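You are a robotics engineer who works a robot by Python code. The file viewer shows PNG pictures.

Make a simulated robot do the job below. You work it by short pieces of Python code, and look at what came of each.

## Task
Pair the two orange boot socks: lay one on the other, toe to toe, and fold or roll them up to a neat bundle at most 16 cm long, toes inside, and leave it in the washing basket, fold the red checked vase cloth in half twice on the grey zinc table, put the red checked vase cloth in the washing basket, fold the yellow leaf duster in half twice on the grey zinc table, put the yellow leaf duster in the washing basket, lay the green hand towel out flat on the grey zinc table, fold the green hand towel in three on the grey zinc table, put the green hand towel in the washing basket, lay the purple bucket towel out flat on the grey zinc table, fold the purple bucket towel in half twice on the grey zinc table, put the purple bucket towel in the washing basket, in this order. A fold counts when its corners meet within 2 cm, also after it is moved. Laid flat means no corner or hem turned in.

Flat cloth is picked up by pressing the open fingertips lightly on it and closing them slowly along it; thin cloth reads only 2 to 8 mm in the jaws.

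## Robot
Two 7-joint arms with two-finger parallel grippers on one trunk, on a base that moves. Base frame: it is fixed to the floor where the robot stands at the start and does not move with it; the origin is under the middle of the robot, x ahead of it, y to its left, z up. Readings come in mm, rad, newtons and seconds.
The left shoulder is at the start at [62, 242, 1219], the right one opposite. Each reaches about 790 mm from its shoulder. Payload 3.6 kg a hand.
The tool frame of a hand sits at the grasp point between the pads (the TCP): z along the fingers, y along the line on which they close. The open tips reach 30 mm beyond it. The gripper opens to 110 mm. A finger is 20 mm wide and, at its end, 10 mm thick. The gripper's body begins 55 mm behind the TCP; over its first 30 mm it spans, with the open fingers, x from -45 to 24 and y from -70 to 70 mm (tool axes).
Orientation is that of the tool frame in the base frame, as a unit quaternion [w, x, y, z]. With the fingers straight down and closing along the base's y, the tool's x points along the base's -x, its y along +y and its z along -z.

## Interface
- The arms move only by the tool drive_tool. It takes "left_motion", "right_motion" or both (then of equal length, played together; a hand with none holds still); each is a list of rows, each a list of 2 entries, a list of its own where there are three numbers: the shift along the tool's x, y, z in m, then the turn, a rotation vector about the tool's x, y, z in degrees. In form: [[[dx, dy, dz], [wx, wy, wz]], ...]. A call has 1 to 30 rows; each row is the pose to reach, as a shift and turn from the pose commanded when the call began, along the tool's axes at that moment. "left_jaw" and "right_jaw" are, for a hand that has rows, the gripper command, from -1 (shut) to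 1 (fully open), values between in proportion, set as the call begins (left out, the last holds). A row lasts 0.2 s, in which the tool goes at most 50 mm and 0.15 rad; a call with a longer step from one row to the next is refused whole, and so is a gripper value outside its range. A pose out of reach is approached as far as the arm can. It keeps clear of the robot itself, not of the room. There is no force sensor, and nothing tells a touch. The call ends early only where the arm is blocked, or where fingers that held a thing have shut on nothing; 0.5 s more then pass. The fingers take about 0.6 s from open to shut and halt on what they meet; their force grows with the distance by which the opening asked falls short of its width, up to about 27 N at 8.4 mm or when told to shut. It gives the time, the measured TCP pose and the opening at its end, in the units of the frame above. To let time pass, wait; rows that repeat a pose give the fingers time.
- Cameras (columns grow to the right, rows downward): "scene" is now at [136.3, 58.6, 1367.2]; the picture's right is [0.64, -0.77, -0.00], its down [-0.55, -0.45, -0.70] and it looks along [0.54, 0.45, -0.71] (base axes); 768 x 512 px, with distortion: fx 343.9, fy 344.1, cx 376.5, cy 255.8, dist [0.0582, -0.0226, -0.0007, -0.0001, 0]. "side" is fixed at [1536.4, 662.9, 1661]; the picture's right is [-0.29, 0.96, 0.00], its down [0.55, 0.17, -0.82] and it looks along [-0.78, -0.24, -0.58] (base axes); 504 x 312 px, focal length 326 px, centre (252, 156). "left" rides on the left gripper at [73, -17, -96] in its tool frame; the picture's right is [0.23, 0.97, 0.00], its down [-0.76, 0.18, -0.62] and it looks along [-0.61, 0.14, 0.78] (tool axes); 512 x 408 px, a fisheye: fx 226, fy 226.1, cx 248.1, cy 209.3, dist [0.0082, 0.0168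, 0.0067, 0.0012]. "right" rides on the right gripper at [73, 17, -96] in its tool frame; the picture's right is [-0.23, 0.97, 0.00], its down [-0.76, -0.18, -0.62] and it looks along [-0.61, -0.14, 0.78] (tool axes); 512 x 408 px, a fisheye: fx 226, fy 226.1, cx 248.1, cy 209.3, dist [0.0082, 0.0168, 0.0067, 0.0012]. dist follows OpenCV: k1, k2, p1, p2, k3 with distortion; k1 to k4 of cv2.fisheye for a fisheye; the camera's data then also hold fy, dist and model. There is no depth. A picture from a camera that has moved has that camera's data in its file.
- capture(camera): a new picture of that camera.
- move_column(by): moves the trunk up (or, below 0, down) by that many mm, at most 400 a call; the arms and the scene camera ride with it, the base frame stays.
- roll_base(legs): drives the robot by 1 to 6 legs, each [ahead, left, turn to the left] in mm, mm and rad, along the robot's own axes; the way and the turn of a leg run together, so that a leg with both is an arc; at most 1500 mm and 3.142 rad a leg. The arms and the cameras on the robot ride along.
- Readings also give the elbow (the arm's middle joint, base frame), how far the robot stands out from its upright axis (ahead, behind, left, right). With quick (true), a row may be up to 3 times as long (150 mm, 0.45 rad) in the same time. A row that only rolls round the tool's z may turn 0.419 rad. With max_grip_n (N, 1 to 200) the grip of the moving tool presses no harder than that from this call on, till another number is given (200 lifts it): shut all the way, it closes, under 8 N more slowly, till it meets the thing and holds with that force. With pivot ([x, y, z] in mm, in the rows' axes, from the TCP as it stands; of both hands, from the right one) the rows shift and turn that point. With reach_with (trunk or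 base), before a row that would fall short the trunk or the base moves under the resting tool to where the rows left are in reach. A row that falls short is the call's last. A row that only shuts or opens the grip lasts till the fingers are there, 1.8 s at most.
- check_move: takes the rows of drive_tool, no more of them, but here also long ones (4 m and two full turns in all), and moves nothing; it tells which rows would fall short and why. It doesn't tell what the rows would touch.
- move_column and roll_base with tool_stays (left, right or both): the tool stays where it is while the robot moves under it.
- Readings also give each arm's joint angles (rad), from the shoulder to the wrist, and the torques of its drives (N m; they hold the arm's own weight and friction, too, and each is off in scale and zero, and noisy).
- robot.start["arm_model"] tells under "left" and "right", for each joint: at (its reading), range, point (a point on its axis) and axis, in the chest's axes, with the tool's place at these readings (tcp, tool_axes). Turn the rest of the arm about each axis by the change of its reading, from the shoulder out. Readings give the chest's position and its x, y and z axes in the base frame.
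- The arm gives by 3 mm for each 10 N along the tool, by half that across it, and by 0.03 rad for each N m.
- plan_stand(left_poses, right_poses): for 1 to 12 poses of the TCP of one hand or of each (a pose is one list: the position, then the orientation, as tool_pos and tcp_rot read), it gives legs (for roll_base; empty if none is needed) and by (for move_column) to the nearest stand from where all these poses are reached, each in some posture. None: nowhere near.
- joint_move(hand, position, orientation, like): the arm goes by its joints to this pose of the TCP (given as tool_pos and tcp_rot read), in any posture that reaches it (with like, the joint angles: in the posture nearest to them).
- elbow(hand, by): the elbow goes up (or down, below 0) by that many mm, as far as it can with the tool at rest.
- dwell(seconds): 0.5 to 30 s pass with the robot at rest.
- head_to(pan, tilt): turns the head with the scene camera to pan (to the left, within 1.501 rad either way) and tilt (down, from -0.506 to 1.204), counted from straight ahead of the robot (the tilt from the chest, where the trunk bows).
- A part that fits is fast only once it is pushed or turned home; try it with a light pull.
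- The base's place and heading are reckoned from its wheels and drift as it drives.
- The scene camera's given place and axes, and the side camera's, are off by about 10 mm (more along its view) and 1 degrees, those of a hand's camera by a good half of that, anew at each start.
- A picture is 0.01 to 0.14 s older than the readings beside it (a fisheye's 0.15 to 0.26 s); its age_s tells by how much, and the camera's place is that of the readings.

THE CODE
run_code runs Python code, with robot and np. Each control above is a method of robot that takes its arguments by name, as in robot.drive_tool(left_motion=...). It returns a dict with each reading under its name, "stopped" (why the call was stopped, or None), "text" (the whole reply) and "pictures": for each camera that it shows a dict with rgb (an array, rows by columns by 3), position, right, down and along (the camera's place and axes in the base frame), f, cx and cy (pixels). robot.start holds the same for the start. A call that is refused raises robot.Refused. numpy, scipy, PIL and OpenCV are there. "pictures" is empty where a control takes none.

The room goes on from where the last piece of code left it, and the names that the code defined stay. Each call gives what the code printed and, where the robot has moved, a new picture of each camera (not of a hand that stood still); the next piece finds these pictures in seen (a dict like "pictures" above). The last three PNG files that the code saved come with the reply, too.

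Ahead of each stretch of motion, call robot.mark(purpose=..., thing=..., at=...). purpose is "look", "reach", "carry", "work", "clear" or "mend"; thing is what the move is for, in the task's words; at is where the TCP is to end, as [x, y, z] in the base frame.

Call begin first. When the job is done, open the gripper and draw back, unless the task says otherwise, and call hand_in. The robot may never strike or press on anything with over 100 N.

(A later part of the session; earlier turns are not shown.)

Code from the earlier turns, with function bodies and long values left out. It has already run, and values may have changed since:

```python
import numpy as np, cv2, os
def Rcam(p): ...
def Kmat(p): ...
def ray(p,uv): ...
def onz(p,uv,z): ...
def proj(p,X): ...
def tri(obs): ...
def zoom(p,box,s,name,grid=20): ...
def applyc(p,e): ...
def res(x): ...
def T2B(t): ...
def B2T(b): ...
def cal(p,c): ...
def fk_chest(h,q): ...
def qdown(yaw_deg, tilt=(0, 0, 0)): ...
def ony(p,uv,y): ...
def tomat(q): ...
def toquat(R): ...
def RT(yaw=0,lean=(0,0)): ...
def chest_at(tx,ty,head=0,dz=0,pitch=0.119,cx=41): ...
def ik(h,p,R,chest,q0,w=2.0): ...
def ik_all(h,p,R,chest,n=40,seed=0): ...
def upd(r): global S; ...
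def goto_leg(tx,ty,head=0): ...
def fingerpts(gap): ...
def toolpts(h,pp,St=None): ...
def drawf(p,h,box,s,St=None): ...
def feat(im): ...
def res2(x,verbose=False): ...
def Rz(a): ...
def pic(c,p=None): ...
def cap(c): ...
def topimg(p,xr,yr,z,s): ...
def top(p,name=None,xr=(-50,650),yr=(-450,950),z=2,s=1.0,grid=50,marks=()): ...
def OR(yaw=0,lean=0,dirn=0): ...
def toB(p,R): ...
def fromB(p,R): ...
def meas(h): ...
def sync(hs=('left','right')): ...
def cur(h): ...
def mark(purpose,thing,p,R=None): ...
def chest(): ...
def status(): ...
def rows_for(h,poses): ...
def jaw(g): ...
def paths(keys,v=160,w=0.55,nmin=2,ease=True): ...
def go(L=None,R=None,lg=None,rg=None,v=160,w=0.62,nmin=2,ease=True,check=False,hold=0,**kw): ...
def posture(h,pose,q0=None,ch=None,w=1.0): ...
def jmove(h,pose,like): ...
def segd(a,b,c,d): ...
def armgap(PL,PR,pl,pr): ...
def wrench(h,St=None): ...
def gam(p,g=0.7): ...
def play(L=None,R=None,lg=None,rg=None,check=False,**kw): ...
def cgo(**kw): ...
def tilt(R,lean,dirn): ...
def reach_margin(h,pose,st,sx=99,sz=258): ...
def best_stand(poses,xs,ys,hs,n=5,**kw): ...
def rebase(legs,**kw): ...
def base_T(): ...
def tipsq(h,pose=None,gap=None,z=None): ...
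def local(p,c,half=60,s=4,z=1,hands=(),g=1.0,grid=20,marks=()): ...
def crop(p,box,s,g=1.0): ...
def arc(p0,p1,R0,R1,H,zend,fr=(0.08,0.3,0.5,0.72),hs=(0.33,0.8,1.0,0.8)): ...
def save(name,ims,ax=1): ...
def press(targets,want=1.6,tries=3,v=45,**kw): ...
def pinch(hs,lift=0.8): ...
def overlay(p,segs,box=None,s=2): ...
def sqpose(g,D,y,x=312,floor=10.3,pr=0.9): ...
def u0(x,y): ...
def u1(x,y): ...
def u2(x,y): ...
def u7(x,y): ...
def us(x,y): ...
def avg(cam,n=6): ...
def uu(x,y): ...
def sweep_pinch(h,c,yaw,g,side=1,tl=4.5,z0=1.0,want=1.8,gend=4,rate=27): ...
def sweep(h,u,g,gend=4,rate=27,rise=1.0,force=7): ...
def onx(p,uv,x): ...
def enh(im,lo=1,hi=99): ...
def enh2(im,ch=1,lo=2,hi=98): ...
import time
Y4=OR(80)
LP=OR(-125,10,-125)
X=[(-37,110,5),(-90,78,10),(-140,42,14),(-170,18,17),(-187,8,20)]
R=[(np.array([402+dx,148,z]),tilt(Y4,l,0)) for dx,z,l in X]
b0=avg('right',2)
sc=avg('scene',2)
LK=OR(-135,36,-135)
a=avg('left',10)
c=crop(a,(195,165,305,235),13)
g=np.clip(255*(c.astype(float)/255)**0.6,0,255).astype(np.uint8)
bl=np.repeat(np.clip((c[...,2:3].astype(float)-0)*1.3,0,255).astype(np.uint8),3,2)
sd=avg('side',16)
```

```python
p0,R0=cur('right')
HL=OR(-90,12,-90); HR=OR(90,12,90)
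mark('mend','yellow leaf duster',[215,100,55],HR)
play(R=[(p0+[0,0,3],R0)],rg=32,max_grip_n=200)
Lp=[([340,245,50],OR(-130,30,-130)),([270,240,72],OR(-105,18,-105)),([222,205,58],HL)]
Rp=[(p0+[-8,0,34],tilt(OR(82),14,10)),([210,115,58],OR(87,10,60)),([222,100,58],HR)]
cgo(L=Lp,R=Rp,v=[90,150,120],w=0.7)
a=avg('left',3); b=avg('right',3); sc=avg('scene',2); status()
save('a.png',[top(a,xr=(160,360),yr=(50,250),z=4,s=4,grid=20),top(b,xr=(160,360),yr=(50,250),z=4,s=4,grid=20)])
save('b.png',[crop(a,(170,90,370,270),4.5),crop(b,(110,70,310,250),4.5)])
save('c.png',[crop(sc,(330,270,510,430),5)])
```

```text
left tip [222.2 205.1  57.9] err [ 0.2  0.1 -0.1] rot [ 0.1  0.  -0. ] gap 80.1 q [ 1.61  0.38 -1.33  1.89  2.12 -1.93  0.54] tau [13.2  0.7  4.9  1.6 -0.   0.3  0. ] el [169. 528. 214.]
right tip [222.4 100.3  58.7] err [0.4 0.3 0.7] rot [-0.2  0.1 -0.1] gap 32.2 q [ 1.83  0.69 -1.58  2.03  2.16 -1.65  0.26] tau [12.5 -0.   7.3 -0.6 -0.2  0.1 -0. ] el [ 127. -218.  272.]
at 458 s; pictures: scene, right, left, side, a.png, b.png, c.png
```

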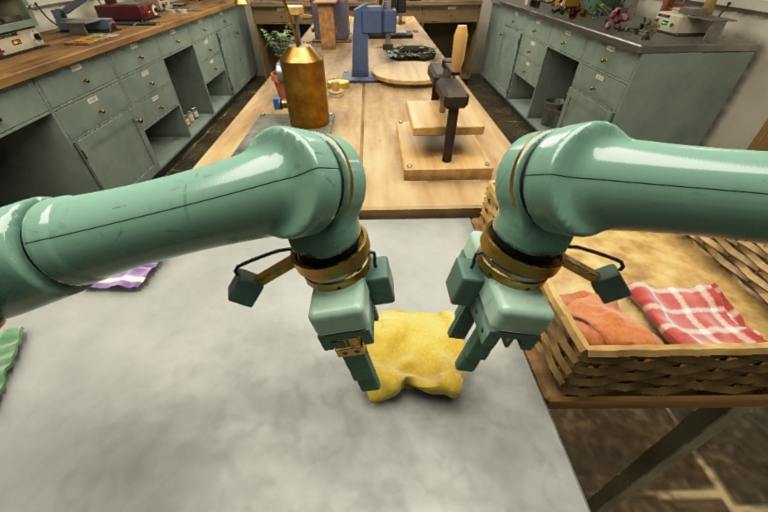

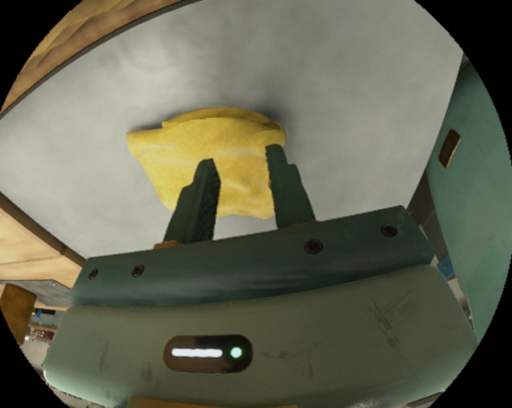

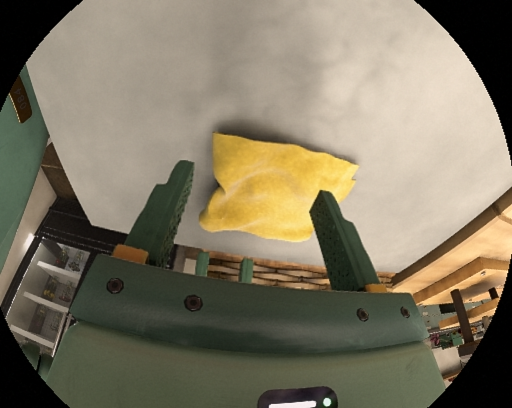

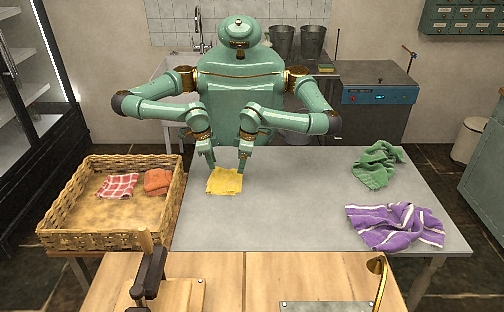

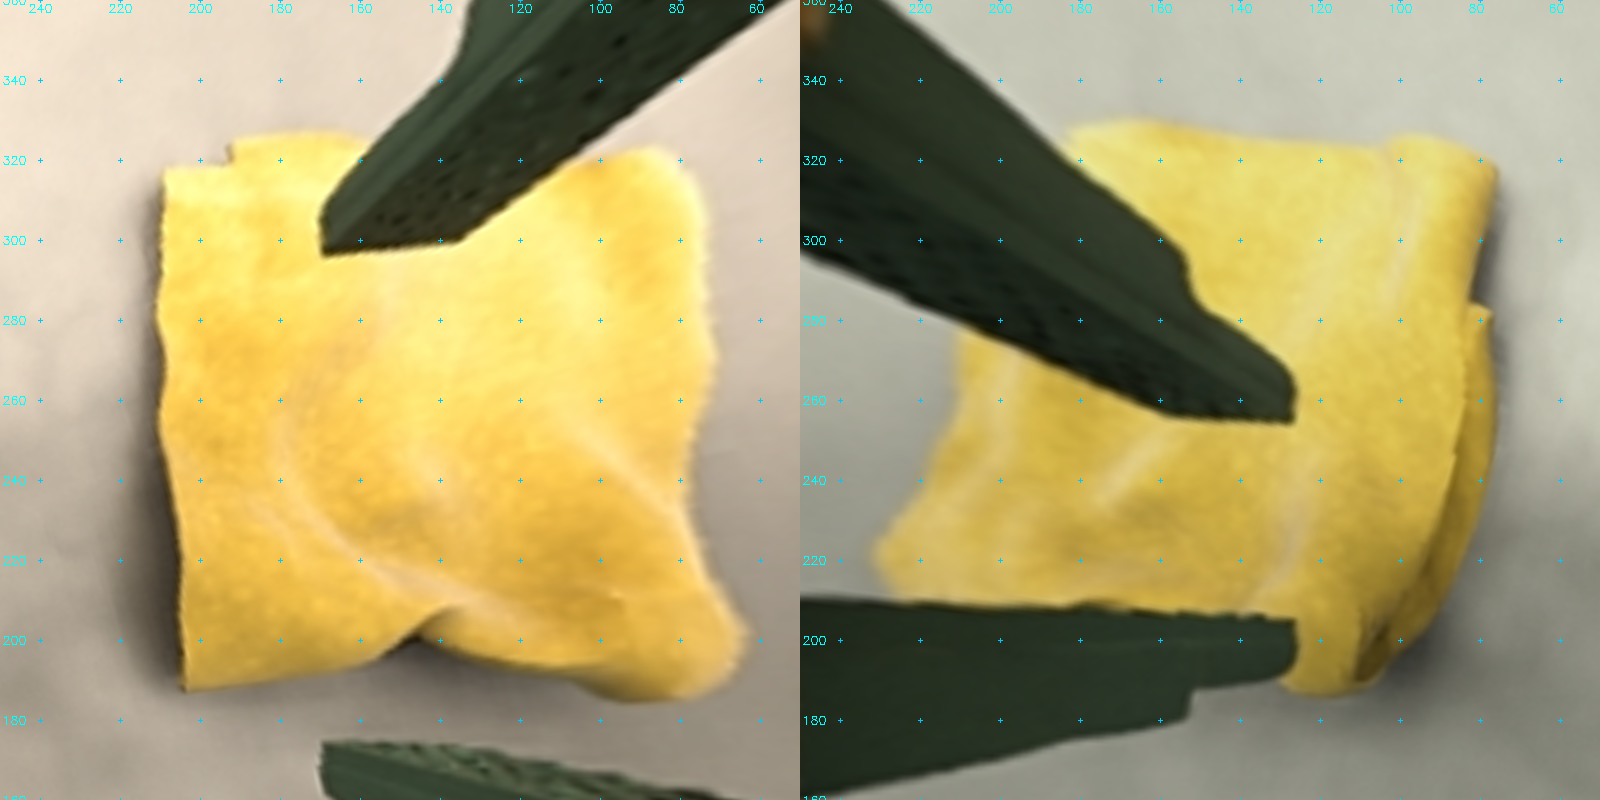

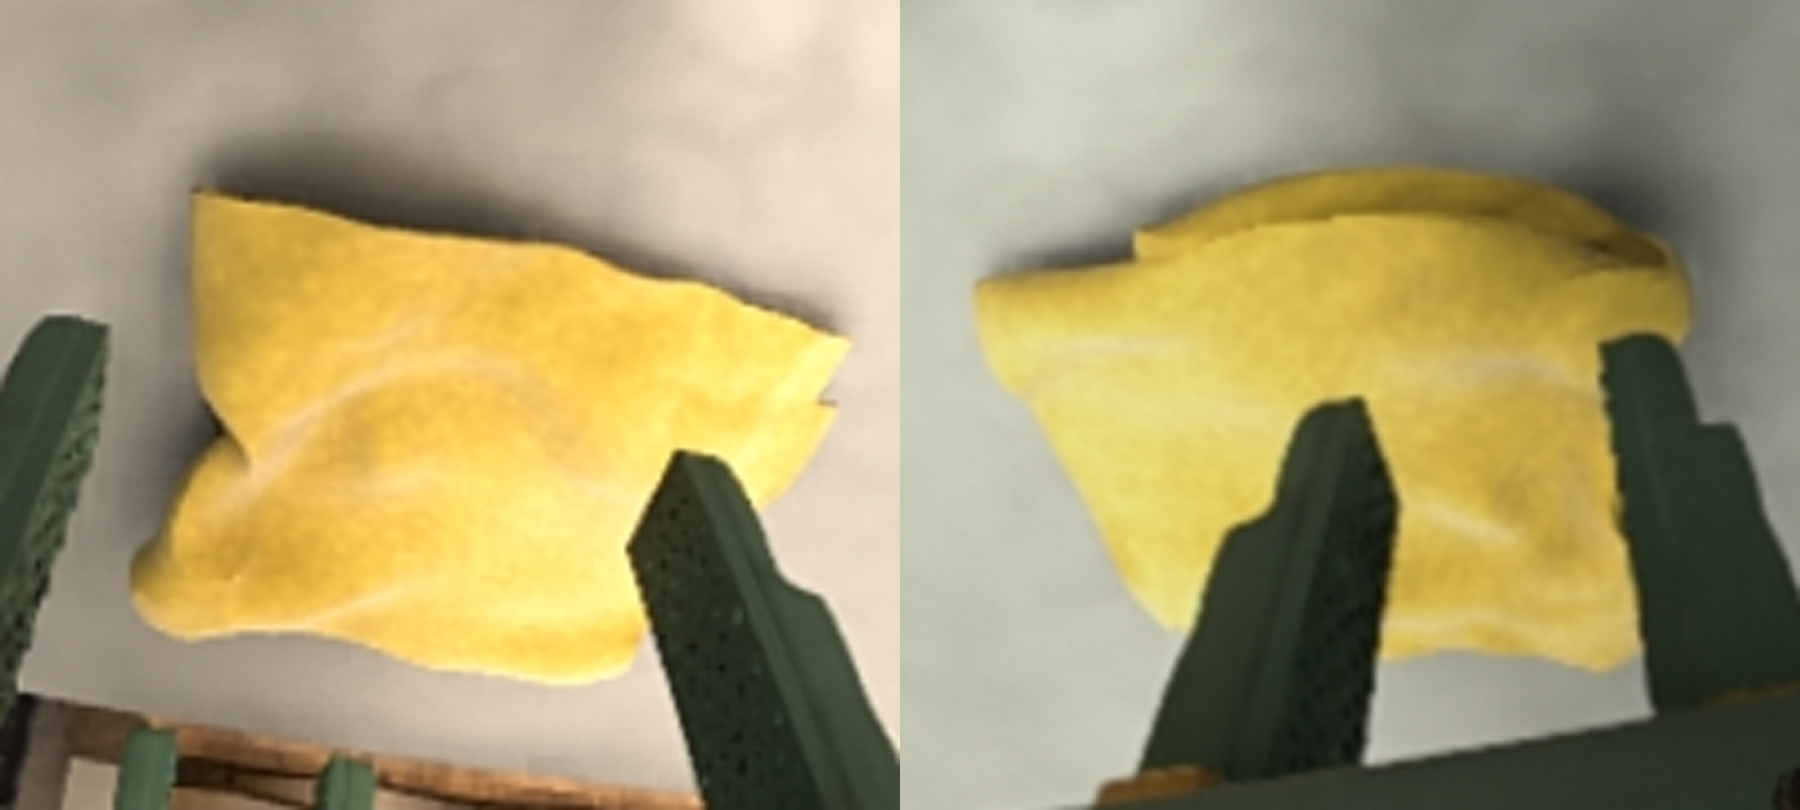

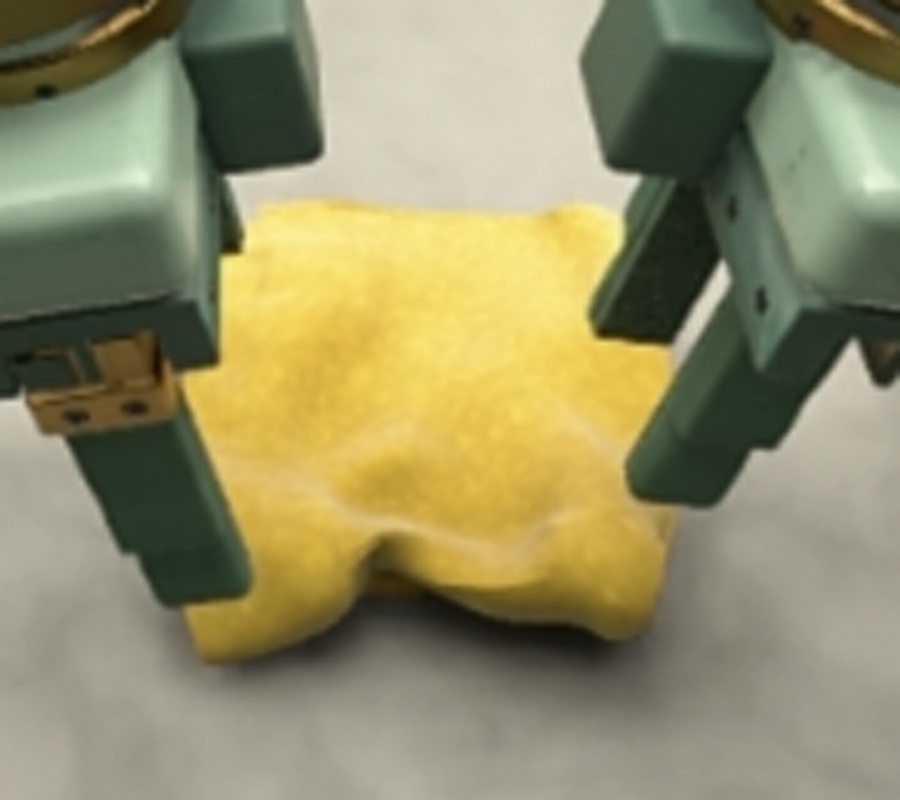

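```python
HL=OR(-90,13,-90); HR=OR(90,13,90)
mark('mend','yellow leaf duster',[204,114,13],HR)
cgo(L=[([206,190,42],HL),([204,187,30],HL),([204,187,10],HL)],R=[([206,112,44],HR),([204,114,33],HR),([204,114,12],HR)],lg=43,rg=43,v=[80,70,50])
a0=avg('left',2); b0=avg('right',2); status()
save('a.png',[top(a0,xr=(160,360),yr=(50,250),z=4,s=4,grid=20),top(b0,xr=(160,360),yr=(50,250),z=4,s=4,grid=20)])
save('b.png',[crop(a0,(170,90,400,270),4),crop(b0,(80,70,310,250),4)])
```

```text
left tip [203.7 186.7   9.7] err [-0.3 -0.3 -0.3] rot [0.1 0.2 0.1] gap 43.2 q [ 1.48  0.34 -1.35  1.92  1.94 -1.88  0.56] tau [12.7 -0.4  4.4  2.9 -0.1  0.3  0.1] el [163. 518. 174.]
right tip [204.1 114.7  12.2] err [0.1 0.7 0.2] rot [-0.3  0.1  0.1] gap 43.2 q [ 1.72  0.66 -1.61  2.08  1.99 -1.56  0.29] tau [12.5 -0.5  7.3 -0.  -0.1  0.2 -0. ] el [ 129. -214.  243.]
at 460 s; pictures: scene, right, left, side, a.png, b.png
```

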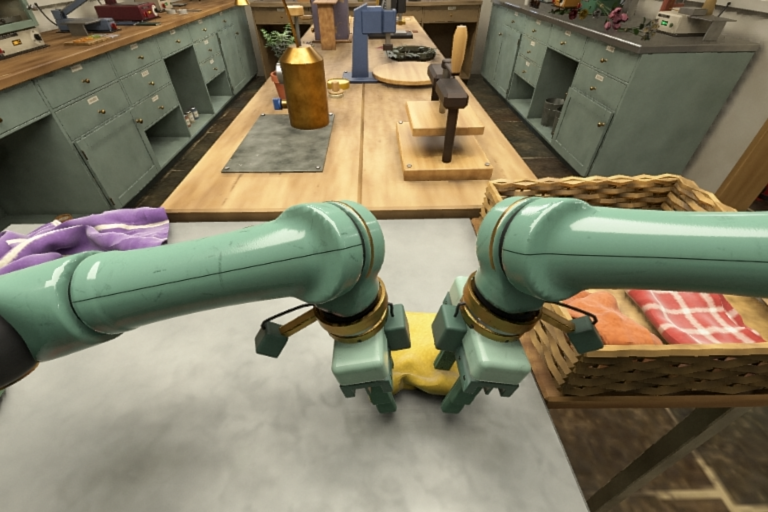

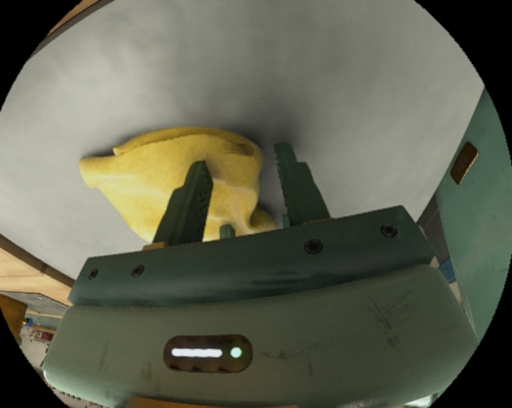

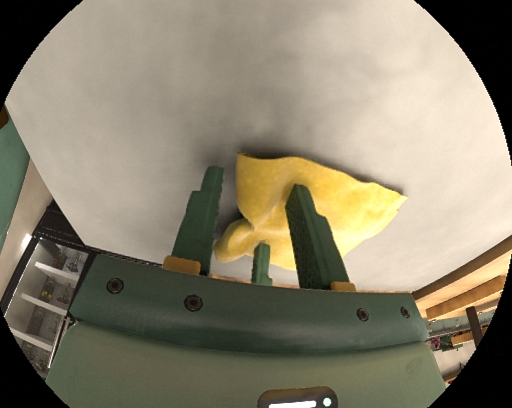

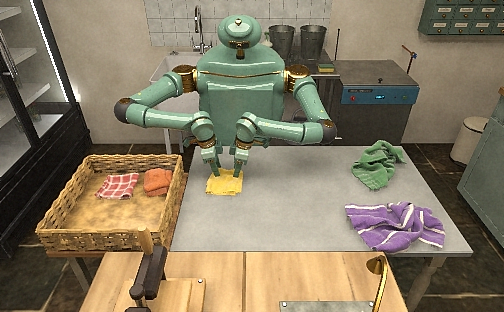

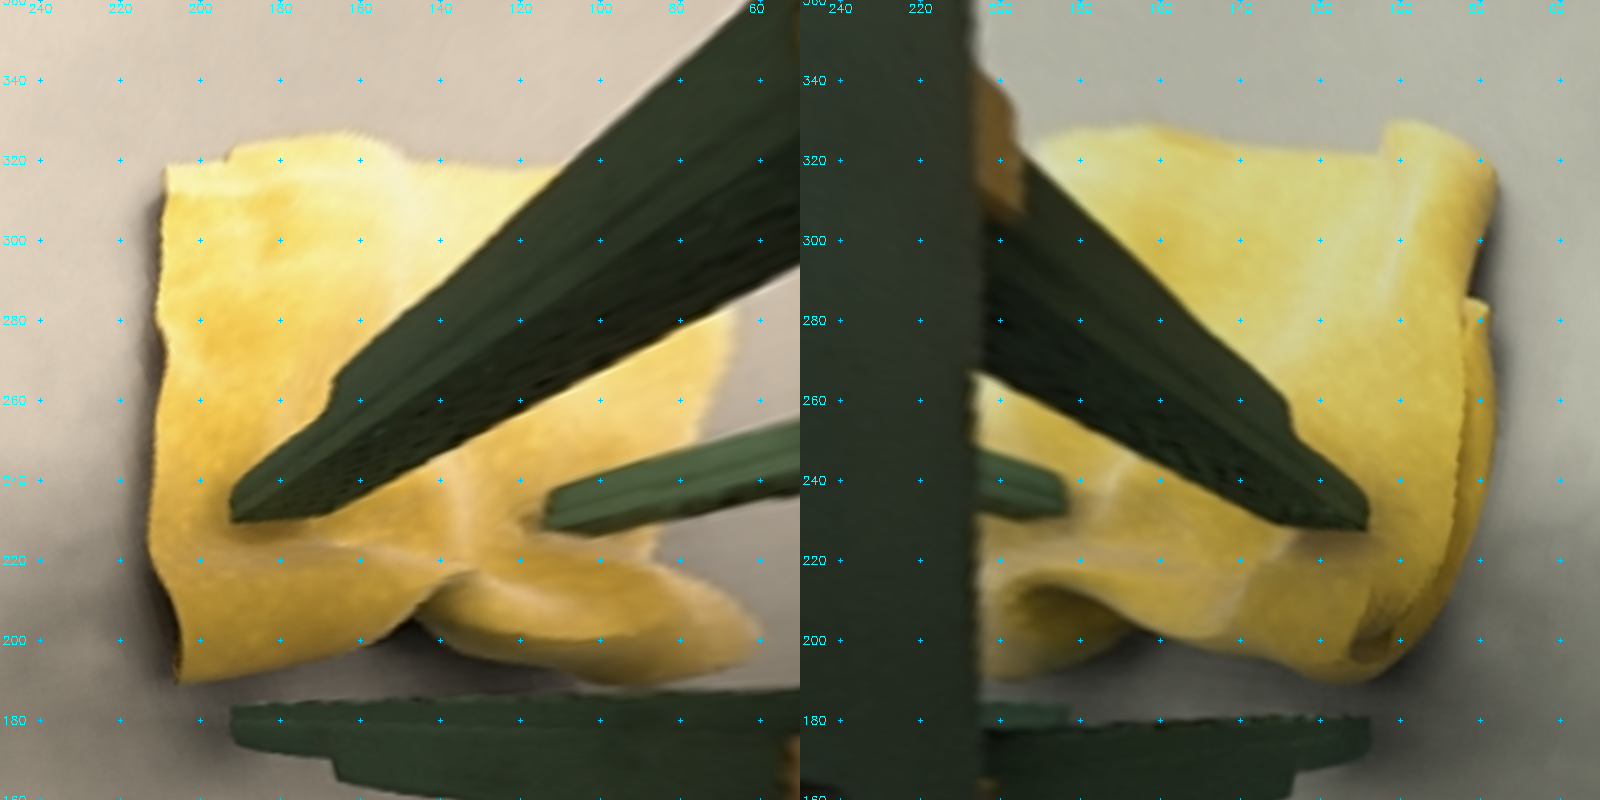

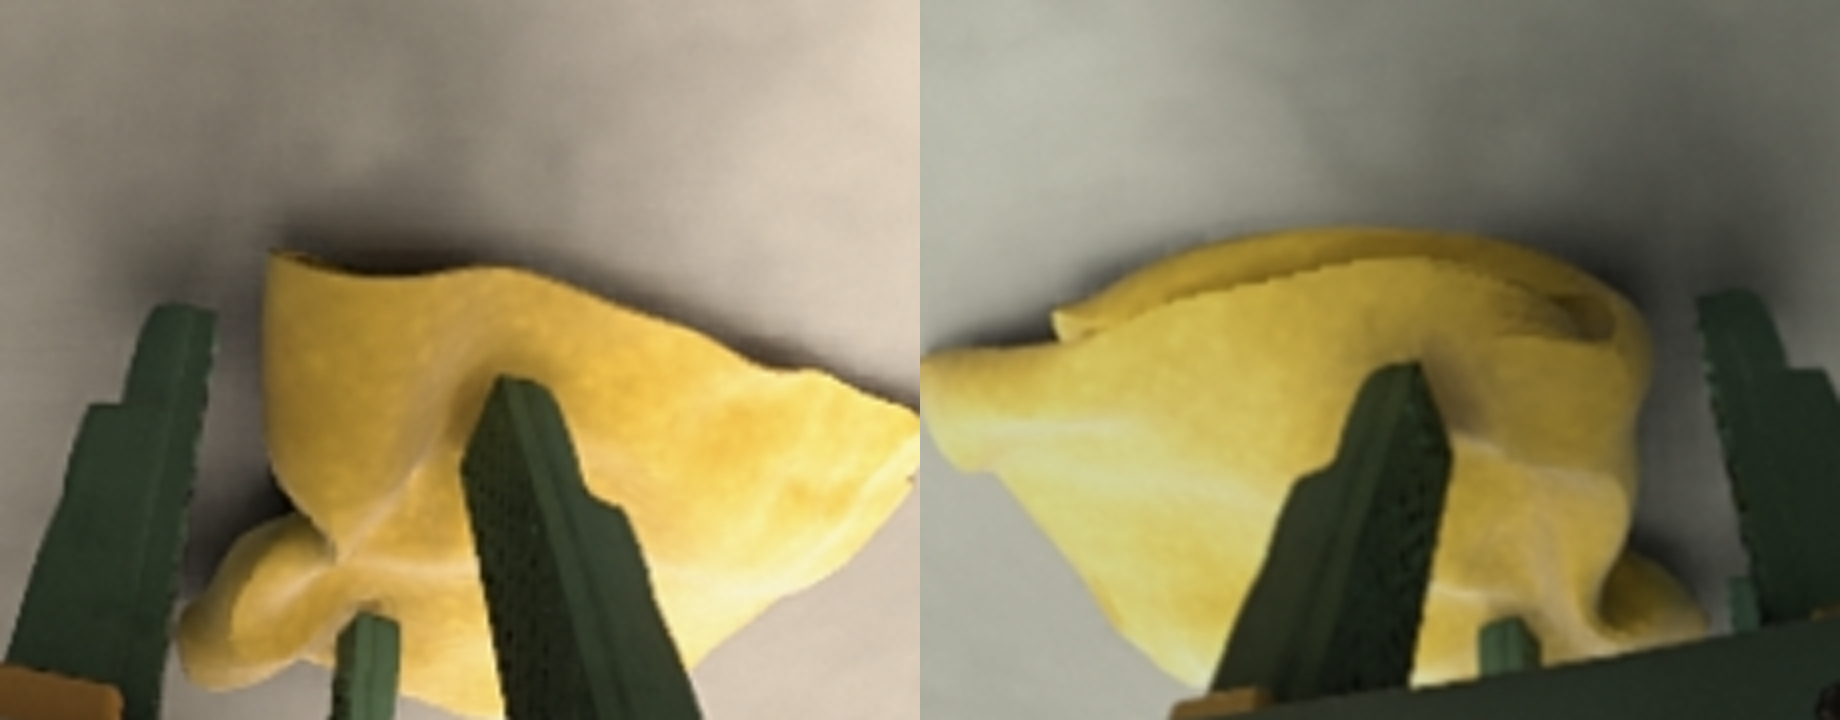

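```python
play(L=[(np.array([204,187,7.5]),HL)],R=[(np.array([204,114,11]),HR)],lg=22,rg=22,max_grip_n=7)
a1=cap('left'); b1=cap('right')
pinch(['left','right'])
a0=avg('left',2); b0=avg('right',2); status()
save('a.png',[top(a0,xr=(160,360),yr=(50,250),z=4,s=4,grid=20),top(b0,xr=(160,360),yr=(50,250),z=4,s=4,grid=20)])
save('b.png',[crop(a0,(170,90,420,270),3.6),crop(b0,(60,70,310,250),3.6)])
save('c.png',[crop(a1,(170,90,420,270),3.6),crop(b1,(60,70,310,250),3.6)])
```

```text
gaps {'left': 4.2, 'right': 7.3} {'left': 3.6, 'right': 6.8}
left tip [203.9 186.9   8.4] err [-0.1 -0.1  0.1] rot [0.1 0.2 0.1] gap 3.6 q [ 1.47  0.35 -1.35  1.92  1.94 -1.87  0.55] tau [12.6  0.2  4.8  2.6 -0.   0.2  0.1] el [163. 518. 174.]
right tip [203.9 114.2  12.4] err [-0.1  0.2  0.6] rot [ 0.1  0.3 -0. ] gap 6.8 q [ 1.72  0.67 -1.61  2.08  1.99 -1.55  0.28] tau [12.  -0.3  6.7  0.3 -0.1  0.2 -0. ] el [ 128. -215.  242.]
at 464 s; pictures: scene, right, left, side, a.png, b.png, c.png
```

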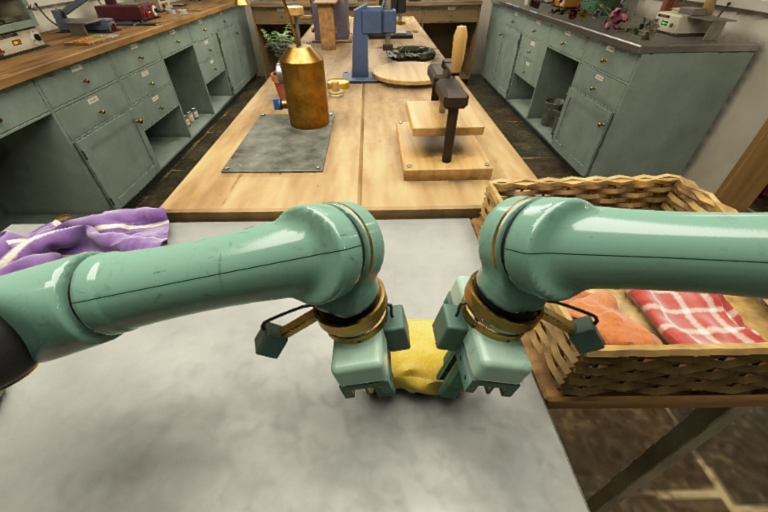

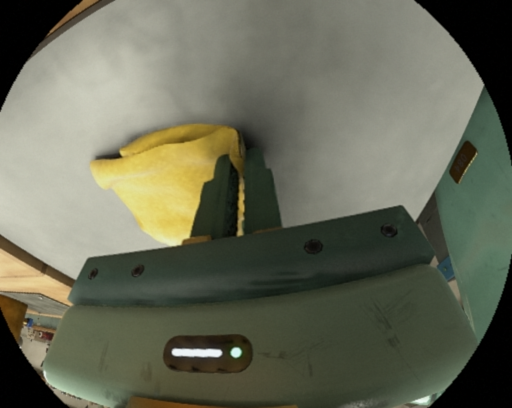

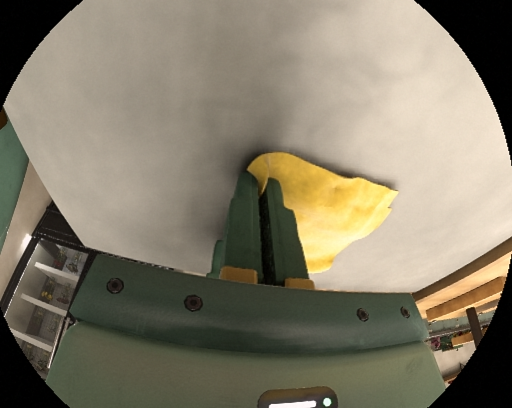

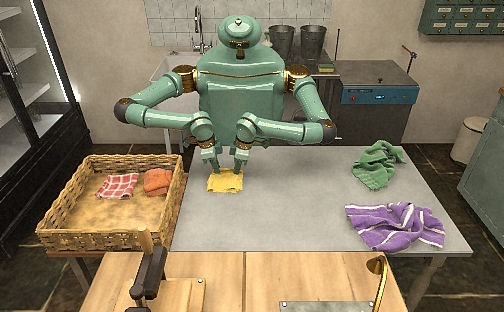

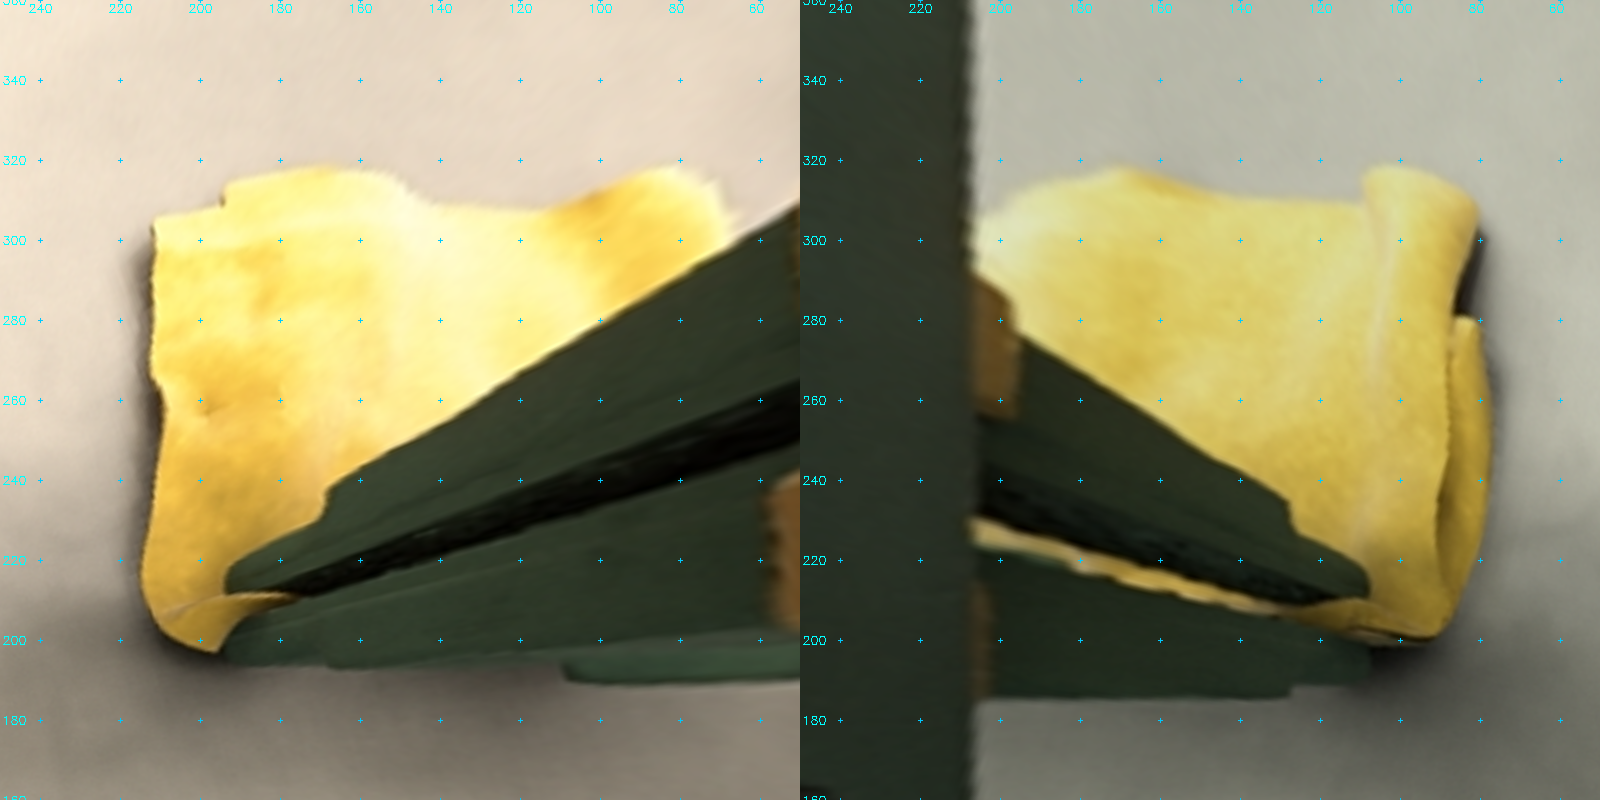

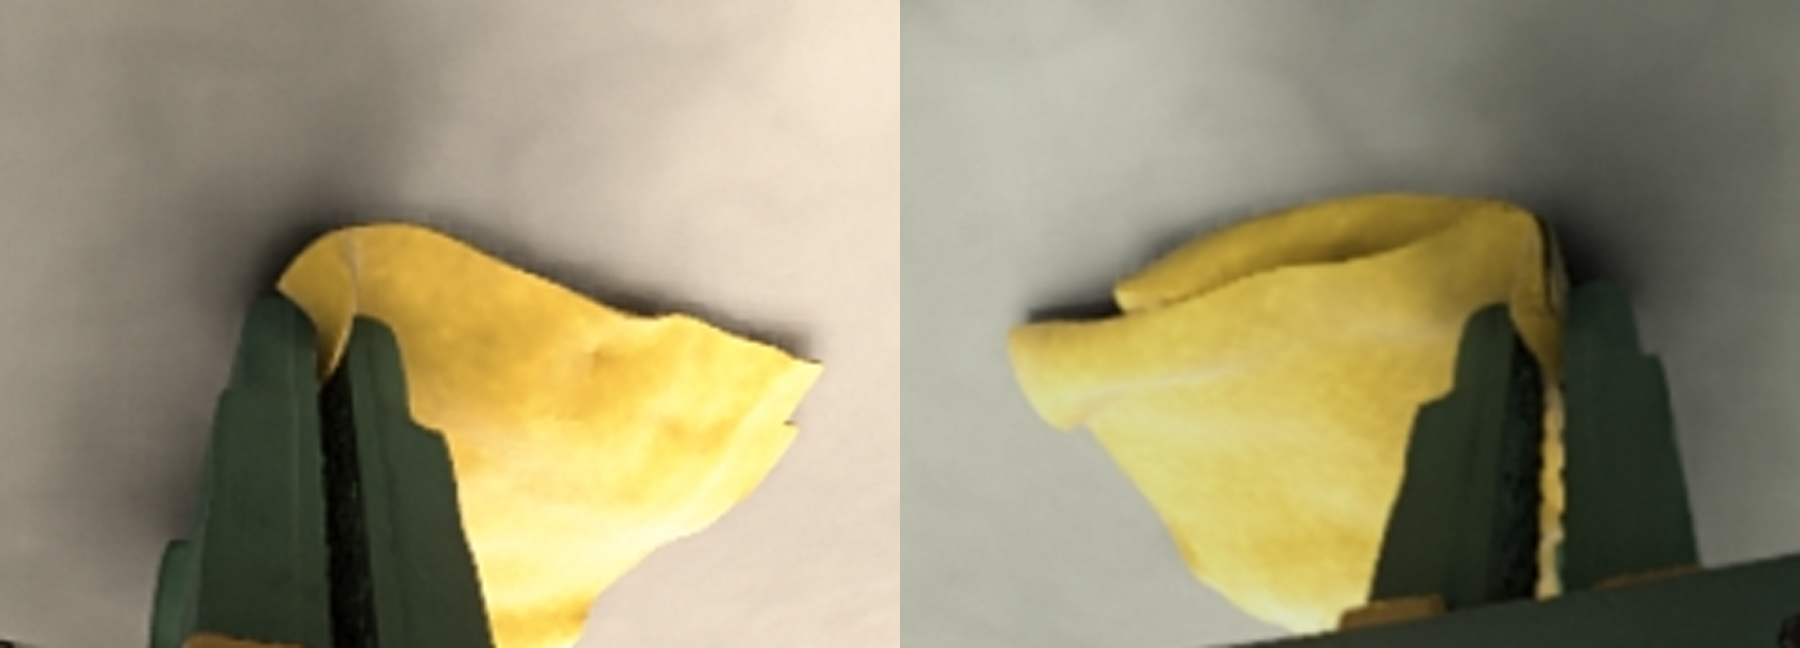

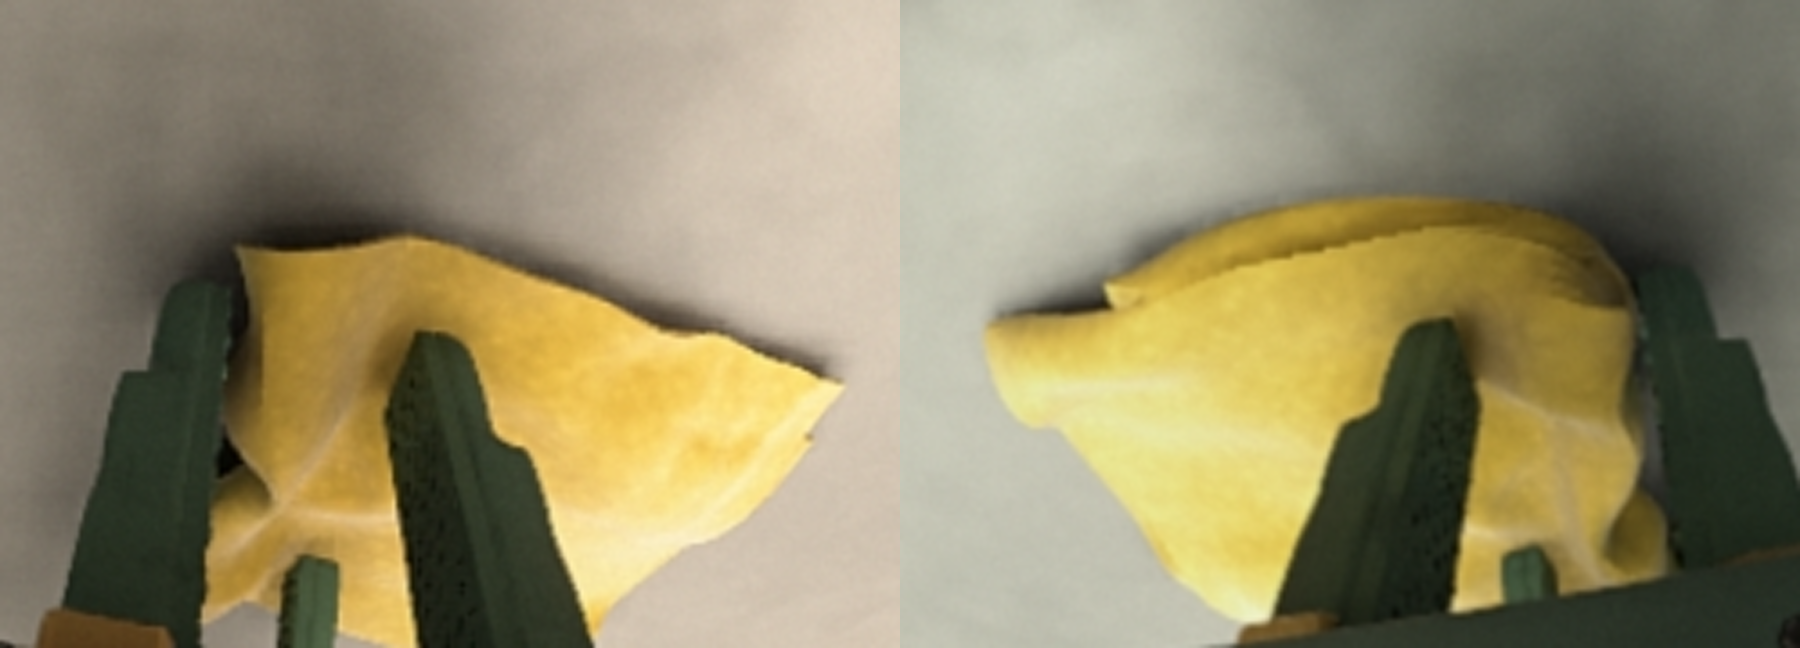

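```python
pl=cur('left')[0].copy(); pr=cur('right')[0].copy(); pl[2]=-1; pr[2]=2
mark('work','yellow leaf duster',[370,114,122],HR)
X=[(4,32,0),(45,90,0),(110,122,0),(160,124,0)]
L=[(pl+[dx,1,z],tilt(HL,l,0)) for dx,z,l in X]; R=[(pr+[dx,-1,z],tilt(HR,l,0)) for dx,z,l in X]
cgo(L=L,R=R,v=[70,120,120,80])
time.sleep(1.5)
a=avg('left',2); b=avg('right',2); sc=avg('scene',3); sd=avg('side',8); status()
save('a.png',[crop(sc,(350,200,480,340),7)])
save('b.png',[crop(a,(200,60,330,230),6),crop(b,(170,50,300,220),6)])
save('c.png',[crop(sd,(190,150,260,215),14)])
```

```text
left tip [364.6 187.7 123.2] err [ 0.6 -0.3  0.2] rot [ 0.   0.1 -0.1] gap 3.6 q [ 1.74  0.12 -1.21  1.12  2.21 -2.08  0.13] tau [16.2  0.5  4.3  2.8  0.   0.4  0.1] el [184. 450. 258.]
right tip [363.8 112.6 125.7] err [-0.2 -0.4 -0.3] rot [0.1 0.1 0.1] gap 6.5 q [ 1.91  0.41 -1.5   1.3   2.38 -1.86 -0.08] tau [16.5  0.5  7.6 -0.5 -0.1  0.2  0. ] el [ 163. -141.  298.]
at 467 s; pictures: scene, right, left, side, a.png, b.png, c.png
```

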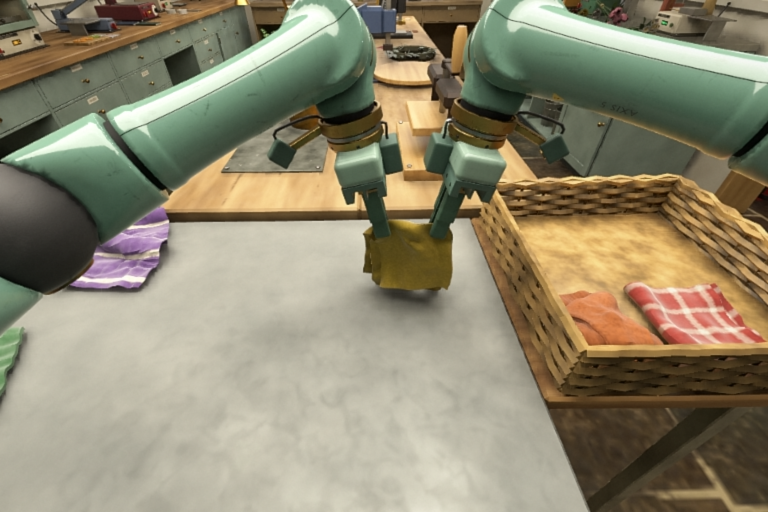

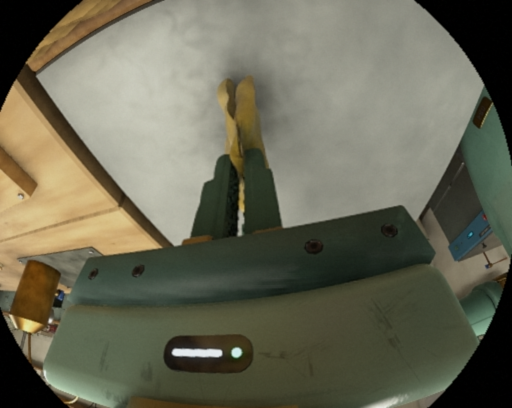

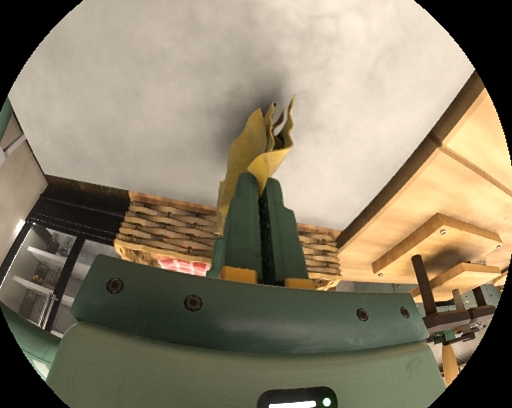

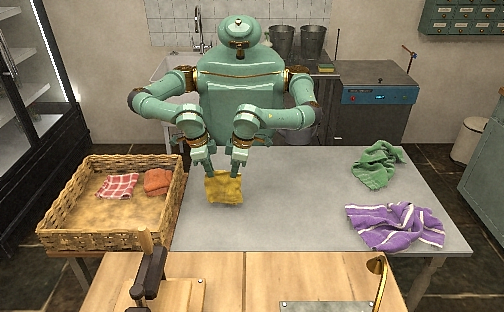

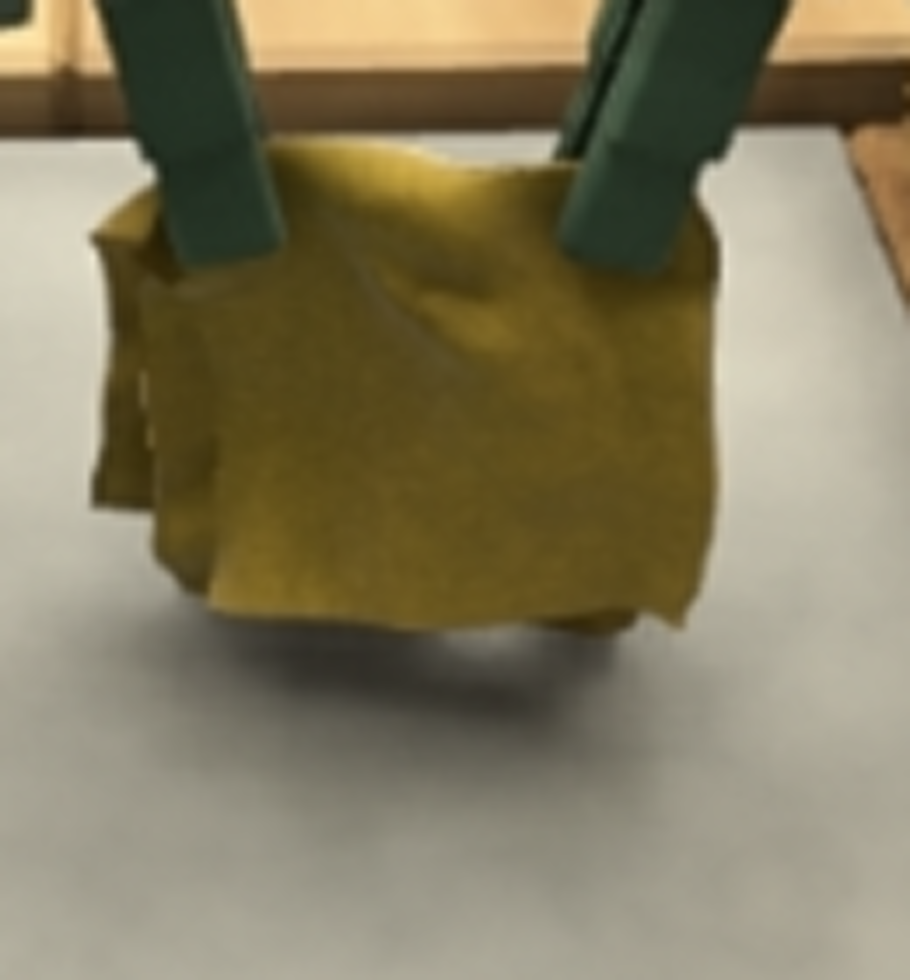

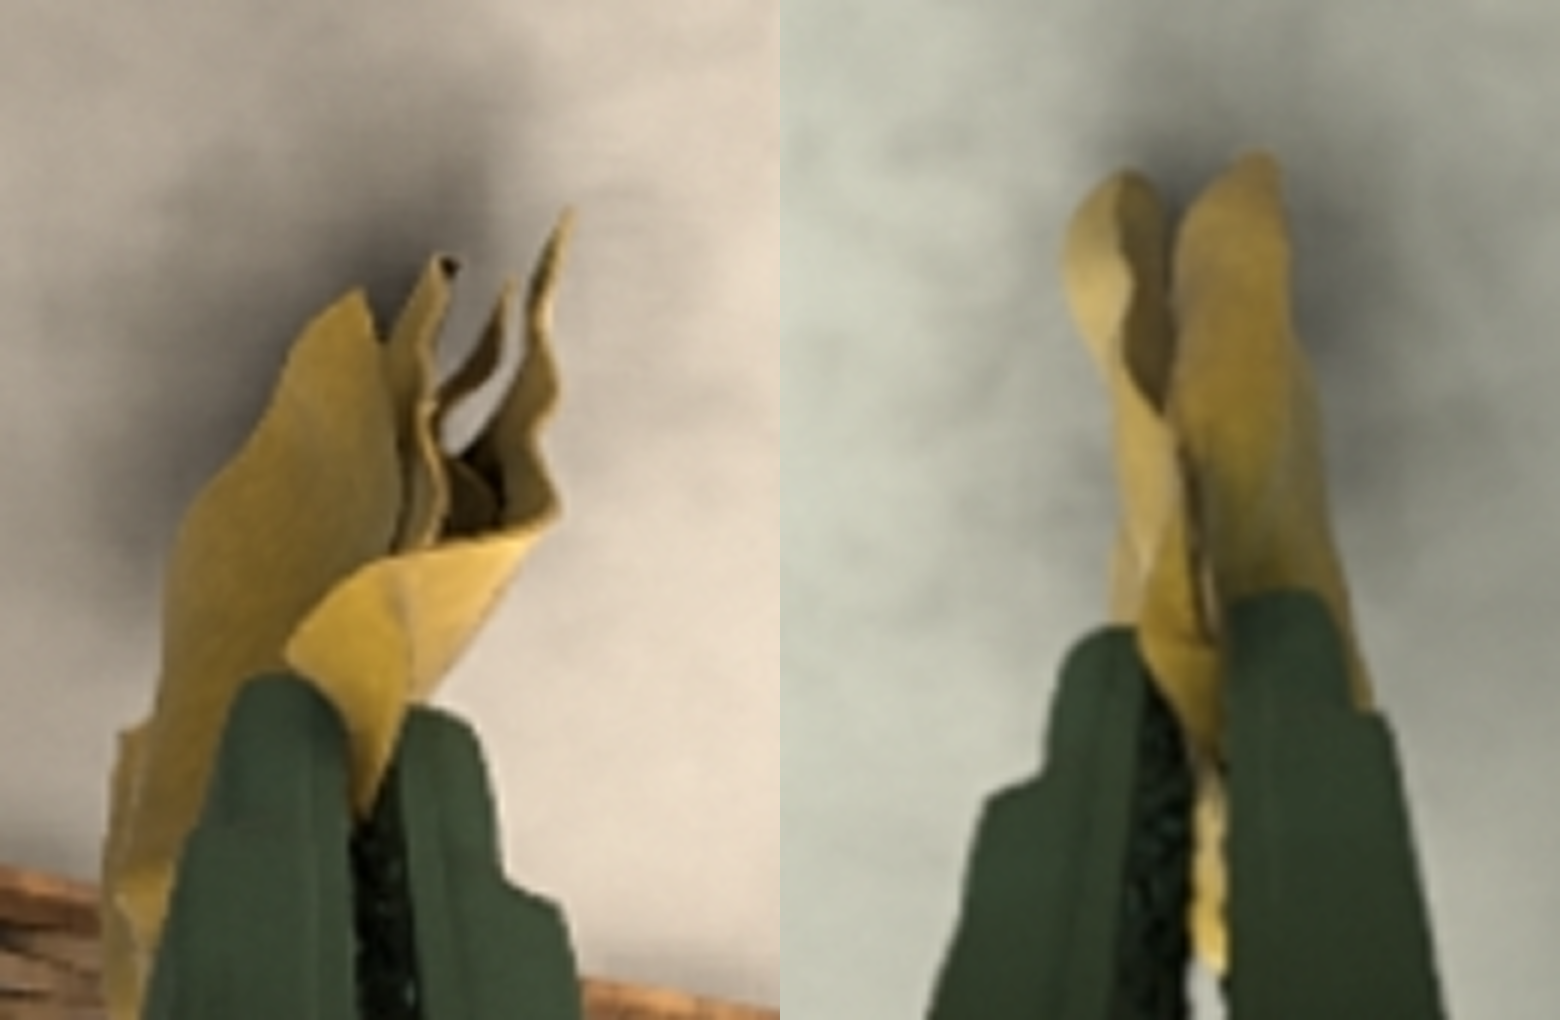

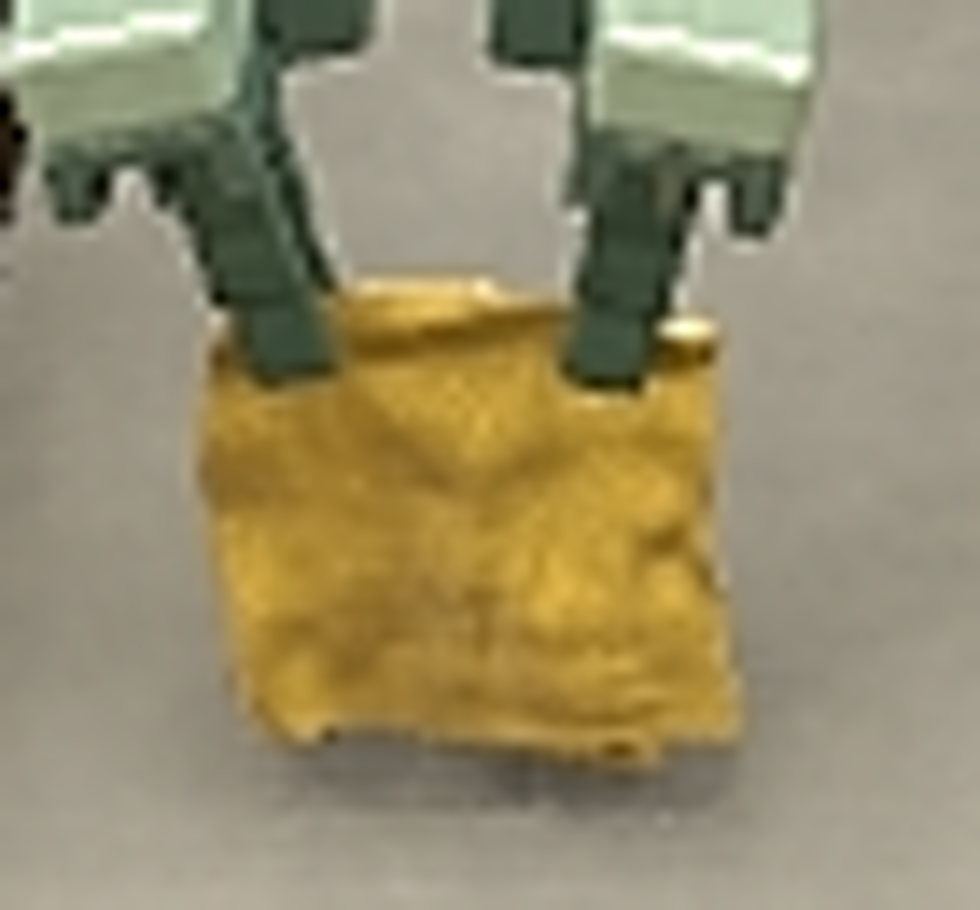

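```python
def U(o,s,x,y): return (o[0]+(x+0.5)/s-0.5,o[1]+(y+0.5)/s-0.5)
A=lambda x,y:(a,U((200,60),6,x,y)); Sc=lambda x,y:(sc,U((350,200),7,x,y)); Sd=lambda x,y:(sd,U((190,150),14,x,y)); Bq=lambda x,y:(b,U((170,50),6,x-780,y))
for n,o in {'C3':[A(360,288),Sc(210,607)],'C2':[A(445,255),Sc(155,555)],'Co':[A(572,205),Sc(92,503)],'Co2':[A(572,205),Sd(742,745)],'Ci':[A(508,280),Sd(660,762)],'tube bot':[Bq(1262,152),Sc(683,628)],'tube top':[Bq(1128,168),Sc(635,625)],'tube top2':[Bq(1128,168),Sd(285,742)]}.items():
    X,e=tri(o); print(n,X.round(1),np.round(e,1))
```

```text
C3 [365.7 189.6  15.1] [0.6 0.6]
C2 [376.3 201.8  21.3] [0.6 0.6]
Co [392.  216.4  22.9] [0.8 0.8]
Co2 [391.9 218.5  22.5] [1.5 1.5]
Ci [388.6 198.7  13.4] [0.9 0.9]
tube bot [346.1  87.9  27.4] [0.4 0.4]
tube top [368.6  92.3   5.3] [0.6 0.6]
tube top2 [368.1  99.6  -2.7] [4.5 4.5]
at 467 s; pictures: none, as the robot has not moved
```

```python
pl=cur('left')[0].copy(); pr=cur('right')[0].copy(); pl[2]=0; pr[2]=1
mark('work','yellow leaf duster',[195,113,10],HR)
X=[(-30,104,6),(-80,74,14),(-125,42,22),(-155,19,28),(-170,9,32)]
L=[(pl+[dx,0,z],tilt(HL,l,0)) for dx,z,l in X]; R=[(pr+[dx,0,z],tilt(HR,l,0)) for dx,z,l in X]
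cgo(L=L,R=R,v=[100,110,110,90,60])
a=avg('left',3); b=avg('right',3); sc=avg('scene',2); sd=avg('side',8); status()
save('a.png',[top(a,xr=(160,360),yr=(50,250),z=4,s=4,grid=20),top(b,xr=(160,360),yr=(50,250),z=4,s=4,grid=20)])
save('b.png',[crop(a,(220,120,420,280),4.5),crop(b,(80,90,280,250),4.5)])
save('c.png',[crop(sd,(195,155,255,205),16)])
```

```text
left tip [193.4 187.5   9.2] err [-0.6 -0.5  0.2] rot [-0.1  0.1 -0.1] gap 3.4 q [ 1.45  0.33 -1.55  2.3   1.36 -2.05  0.93] tau [10.8 -0.6  4.1  3.1 -0.4 -0.3  0. ] el [160. 514. 160.]
right tip [194.4 113.3  10.9] err [0.4 0.3 0.9] rot [-0.1 -0.2 -0.1] gap 3.9 q [ 1.63  0.7  -1.72  2.5   1.23 -1.72  0.76] tau [ 9.4 -0.2  4.9  0.9 -0.1  0.  -0. ] el [ 121. -221.  216.]
at 470 s; pictures: scene, right, left, side, a.png, b.png, c.png
```

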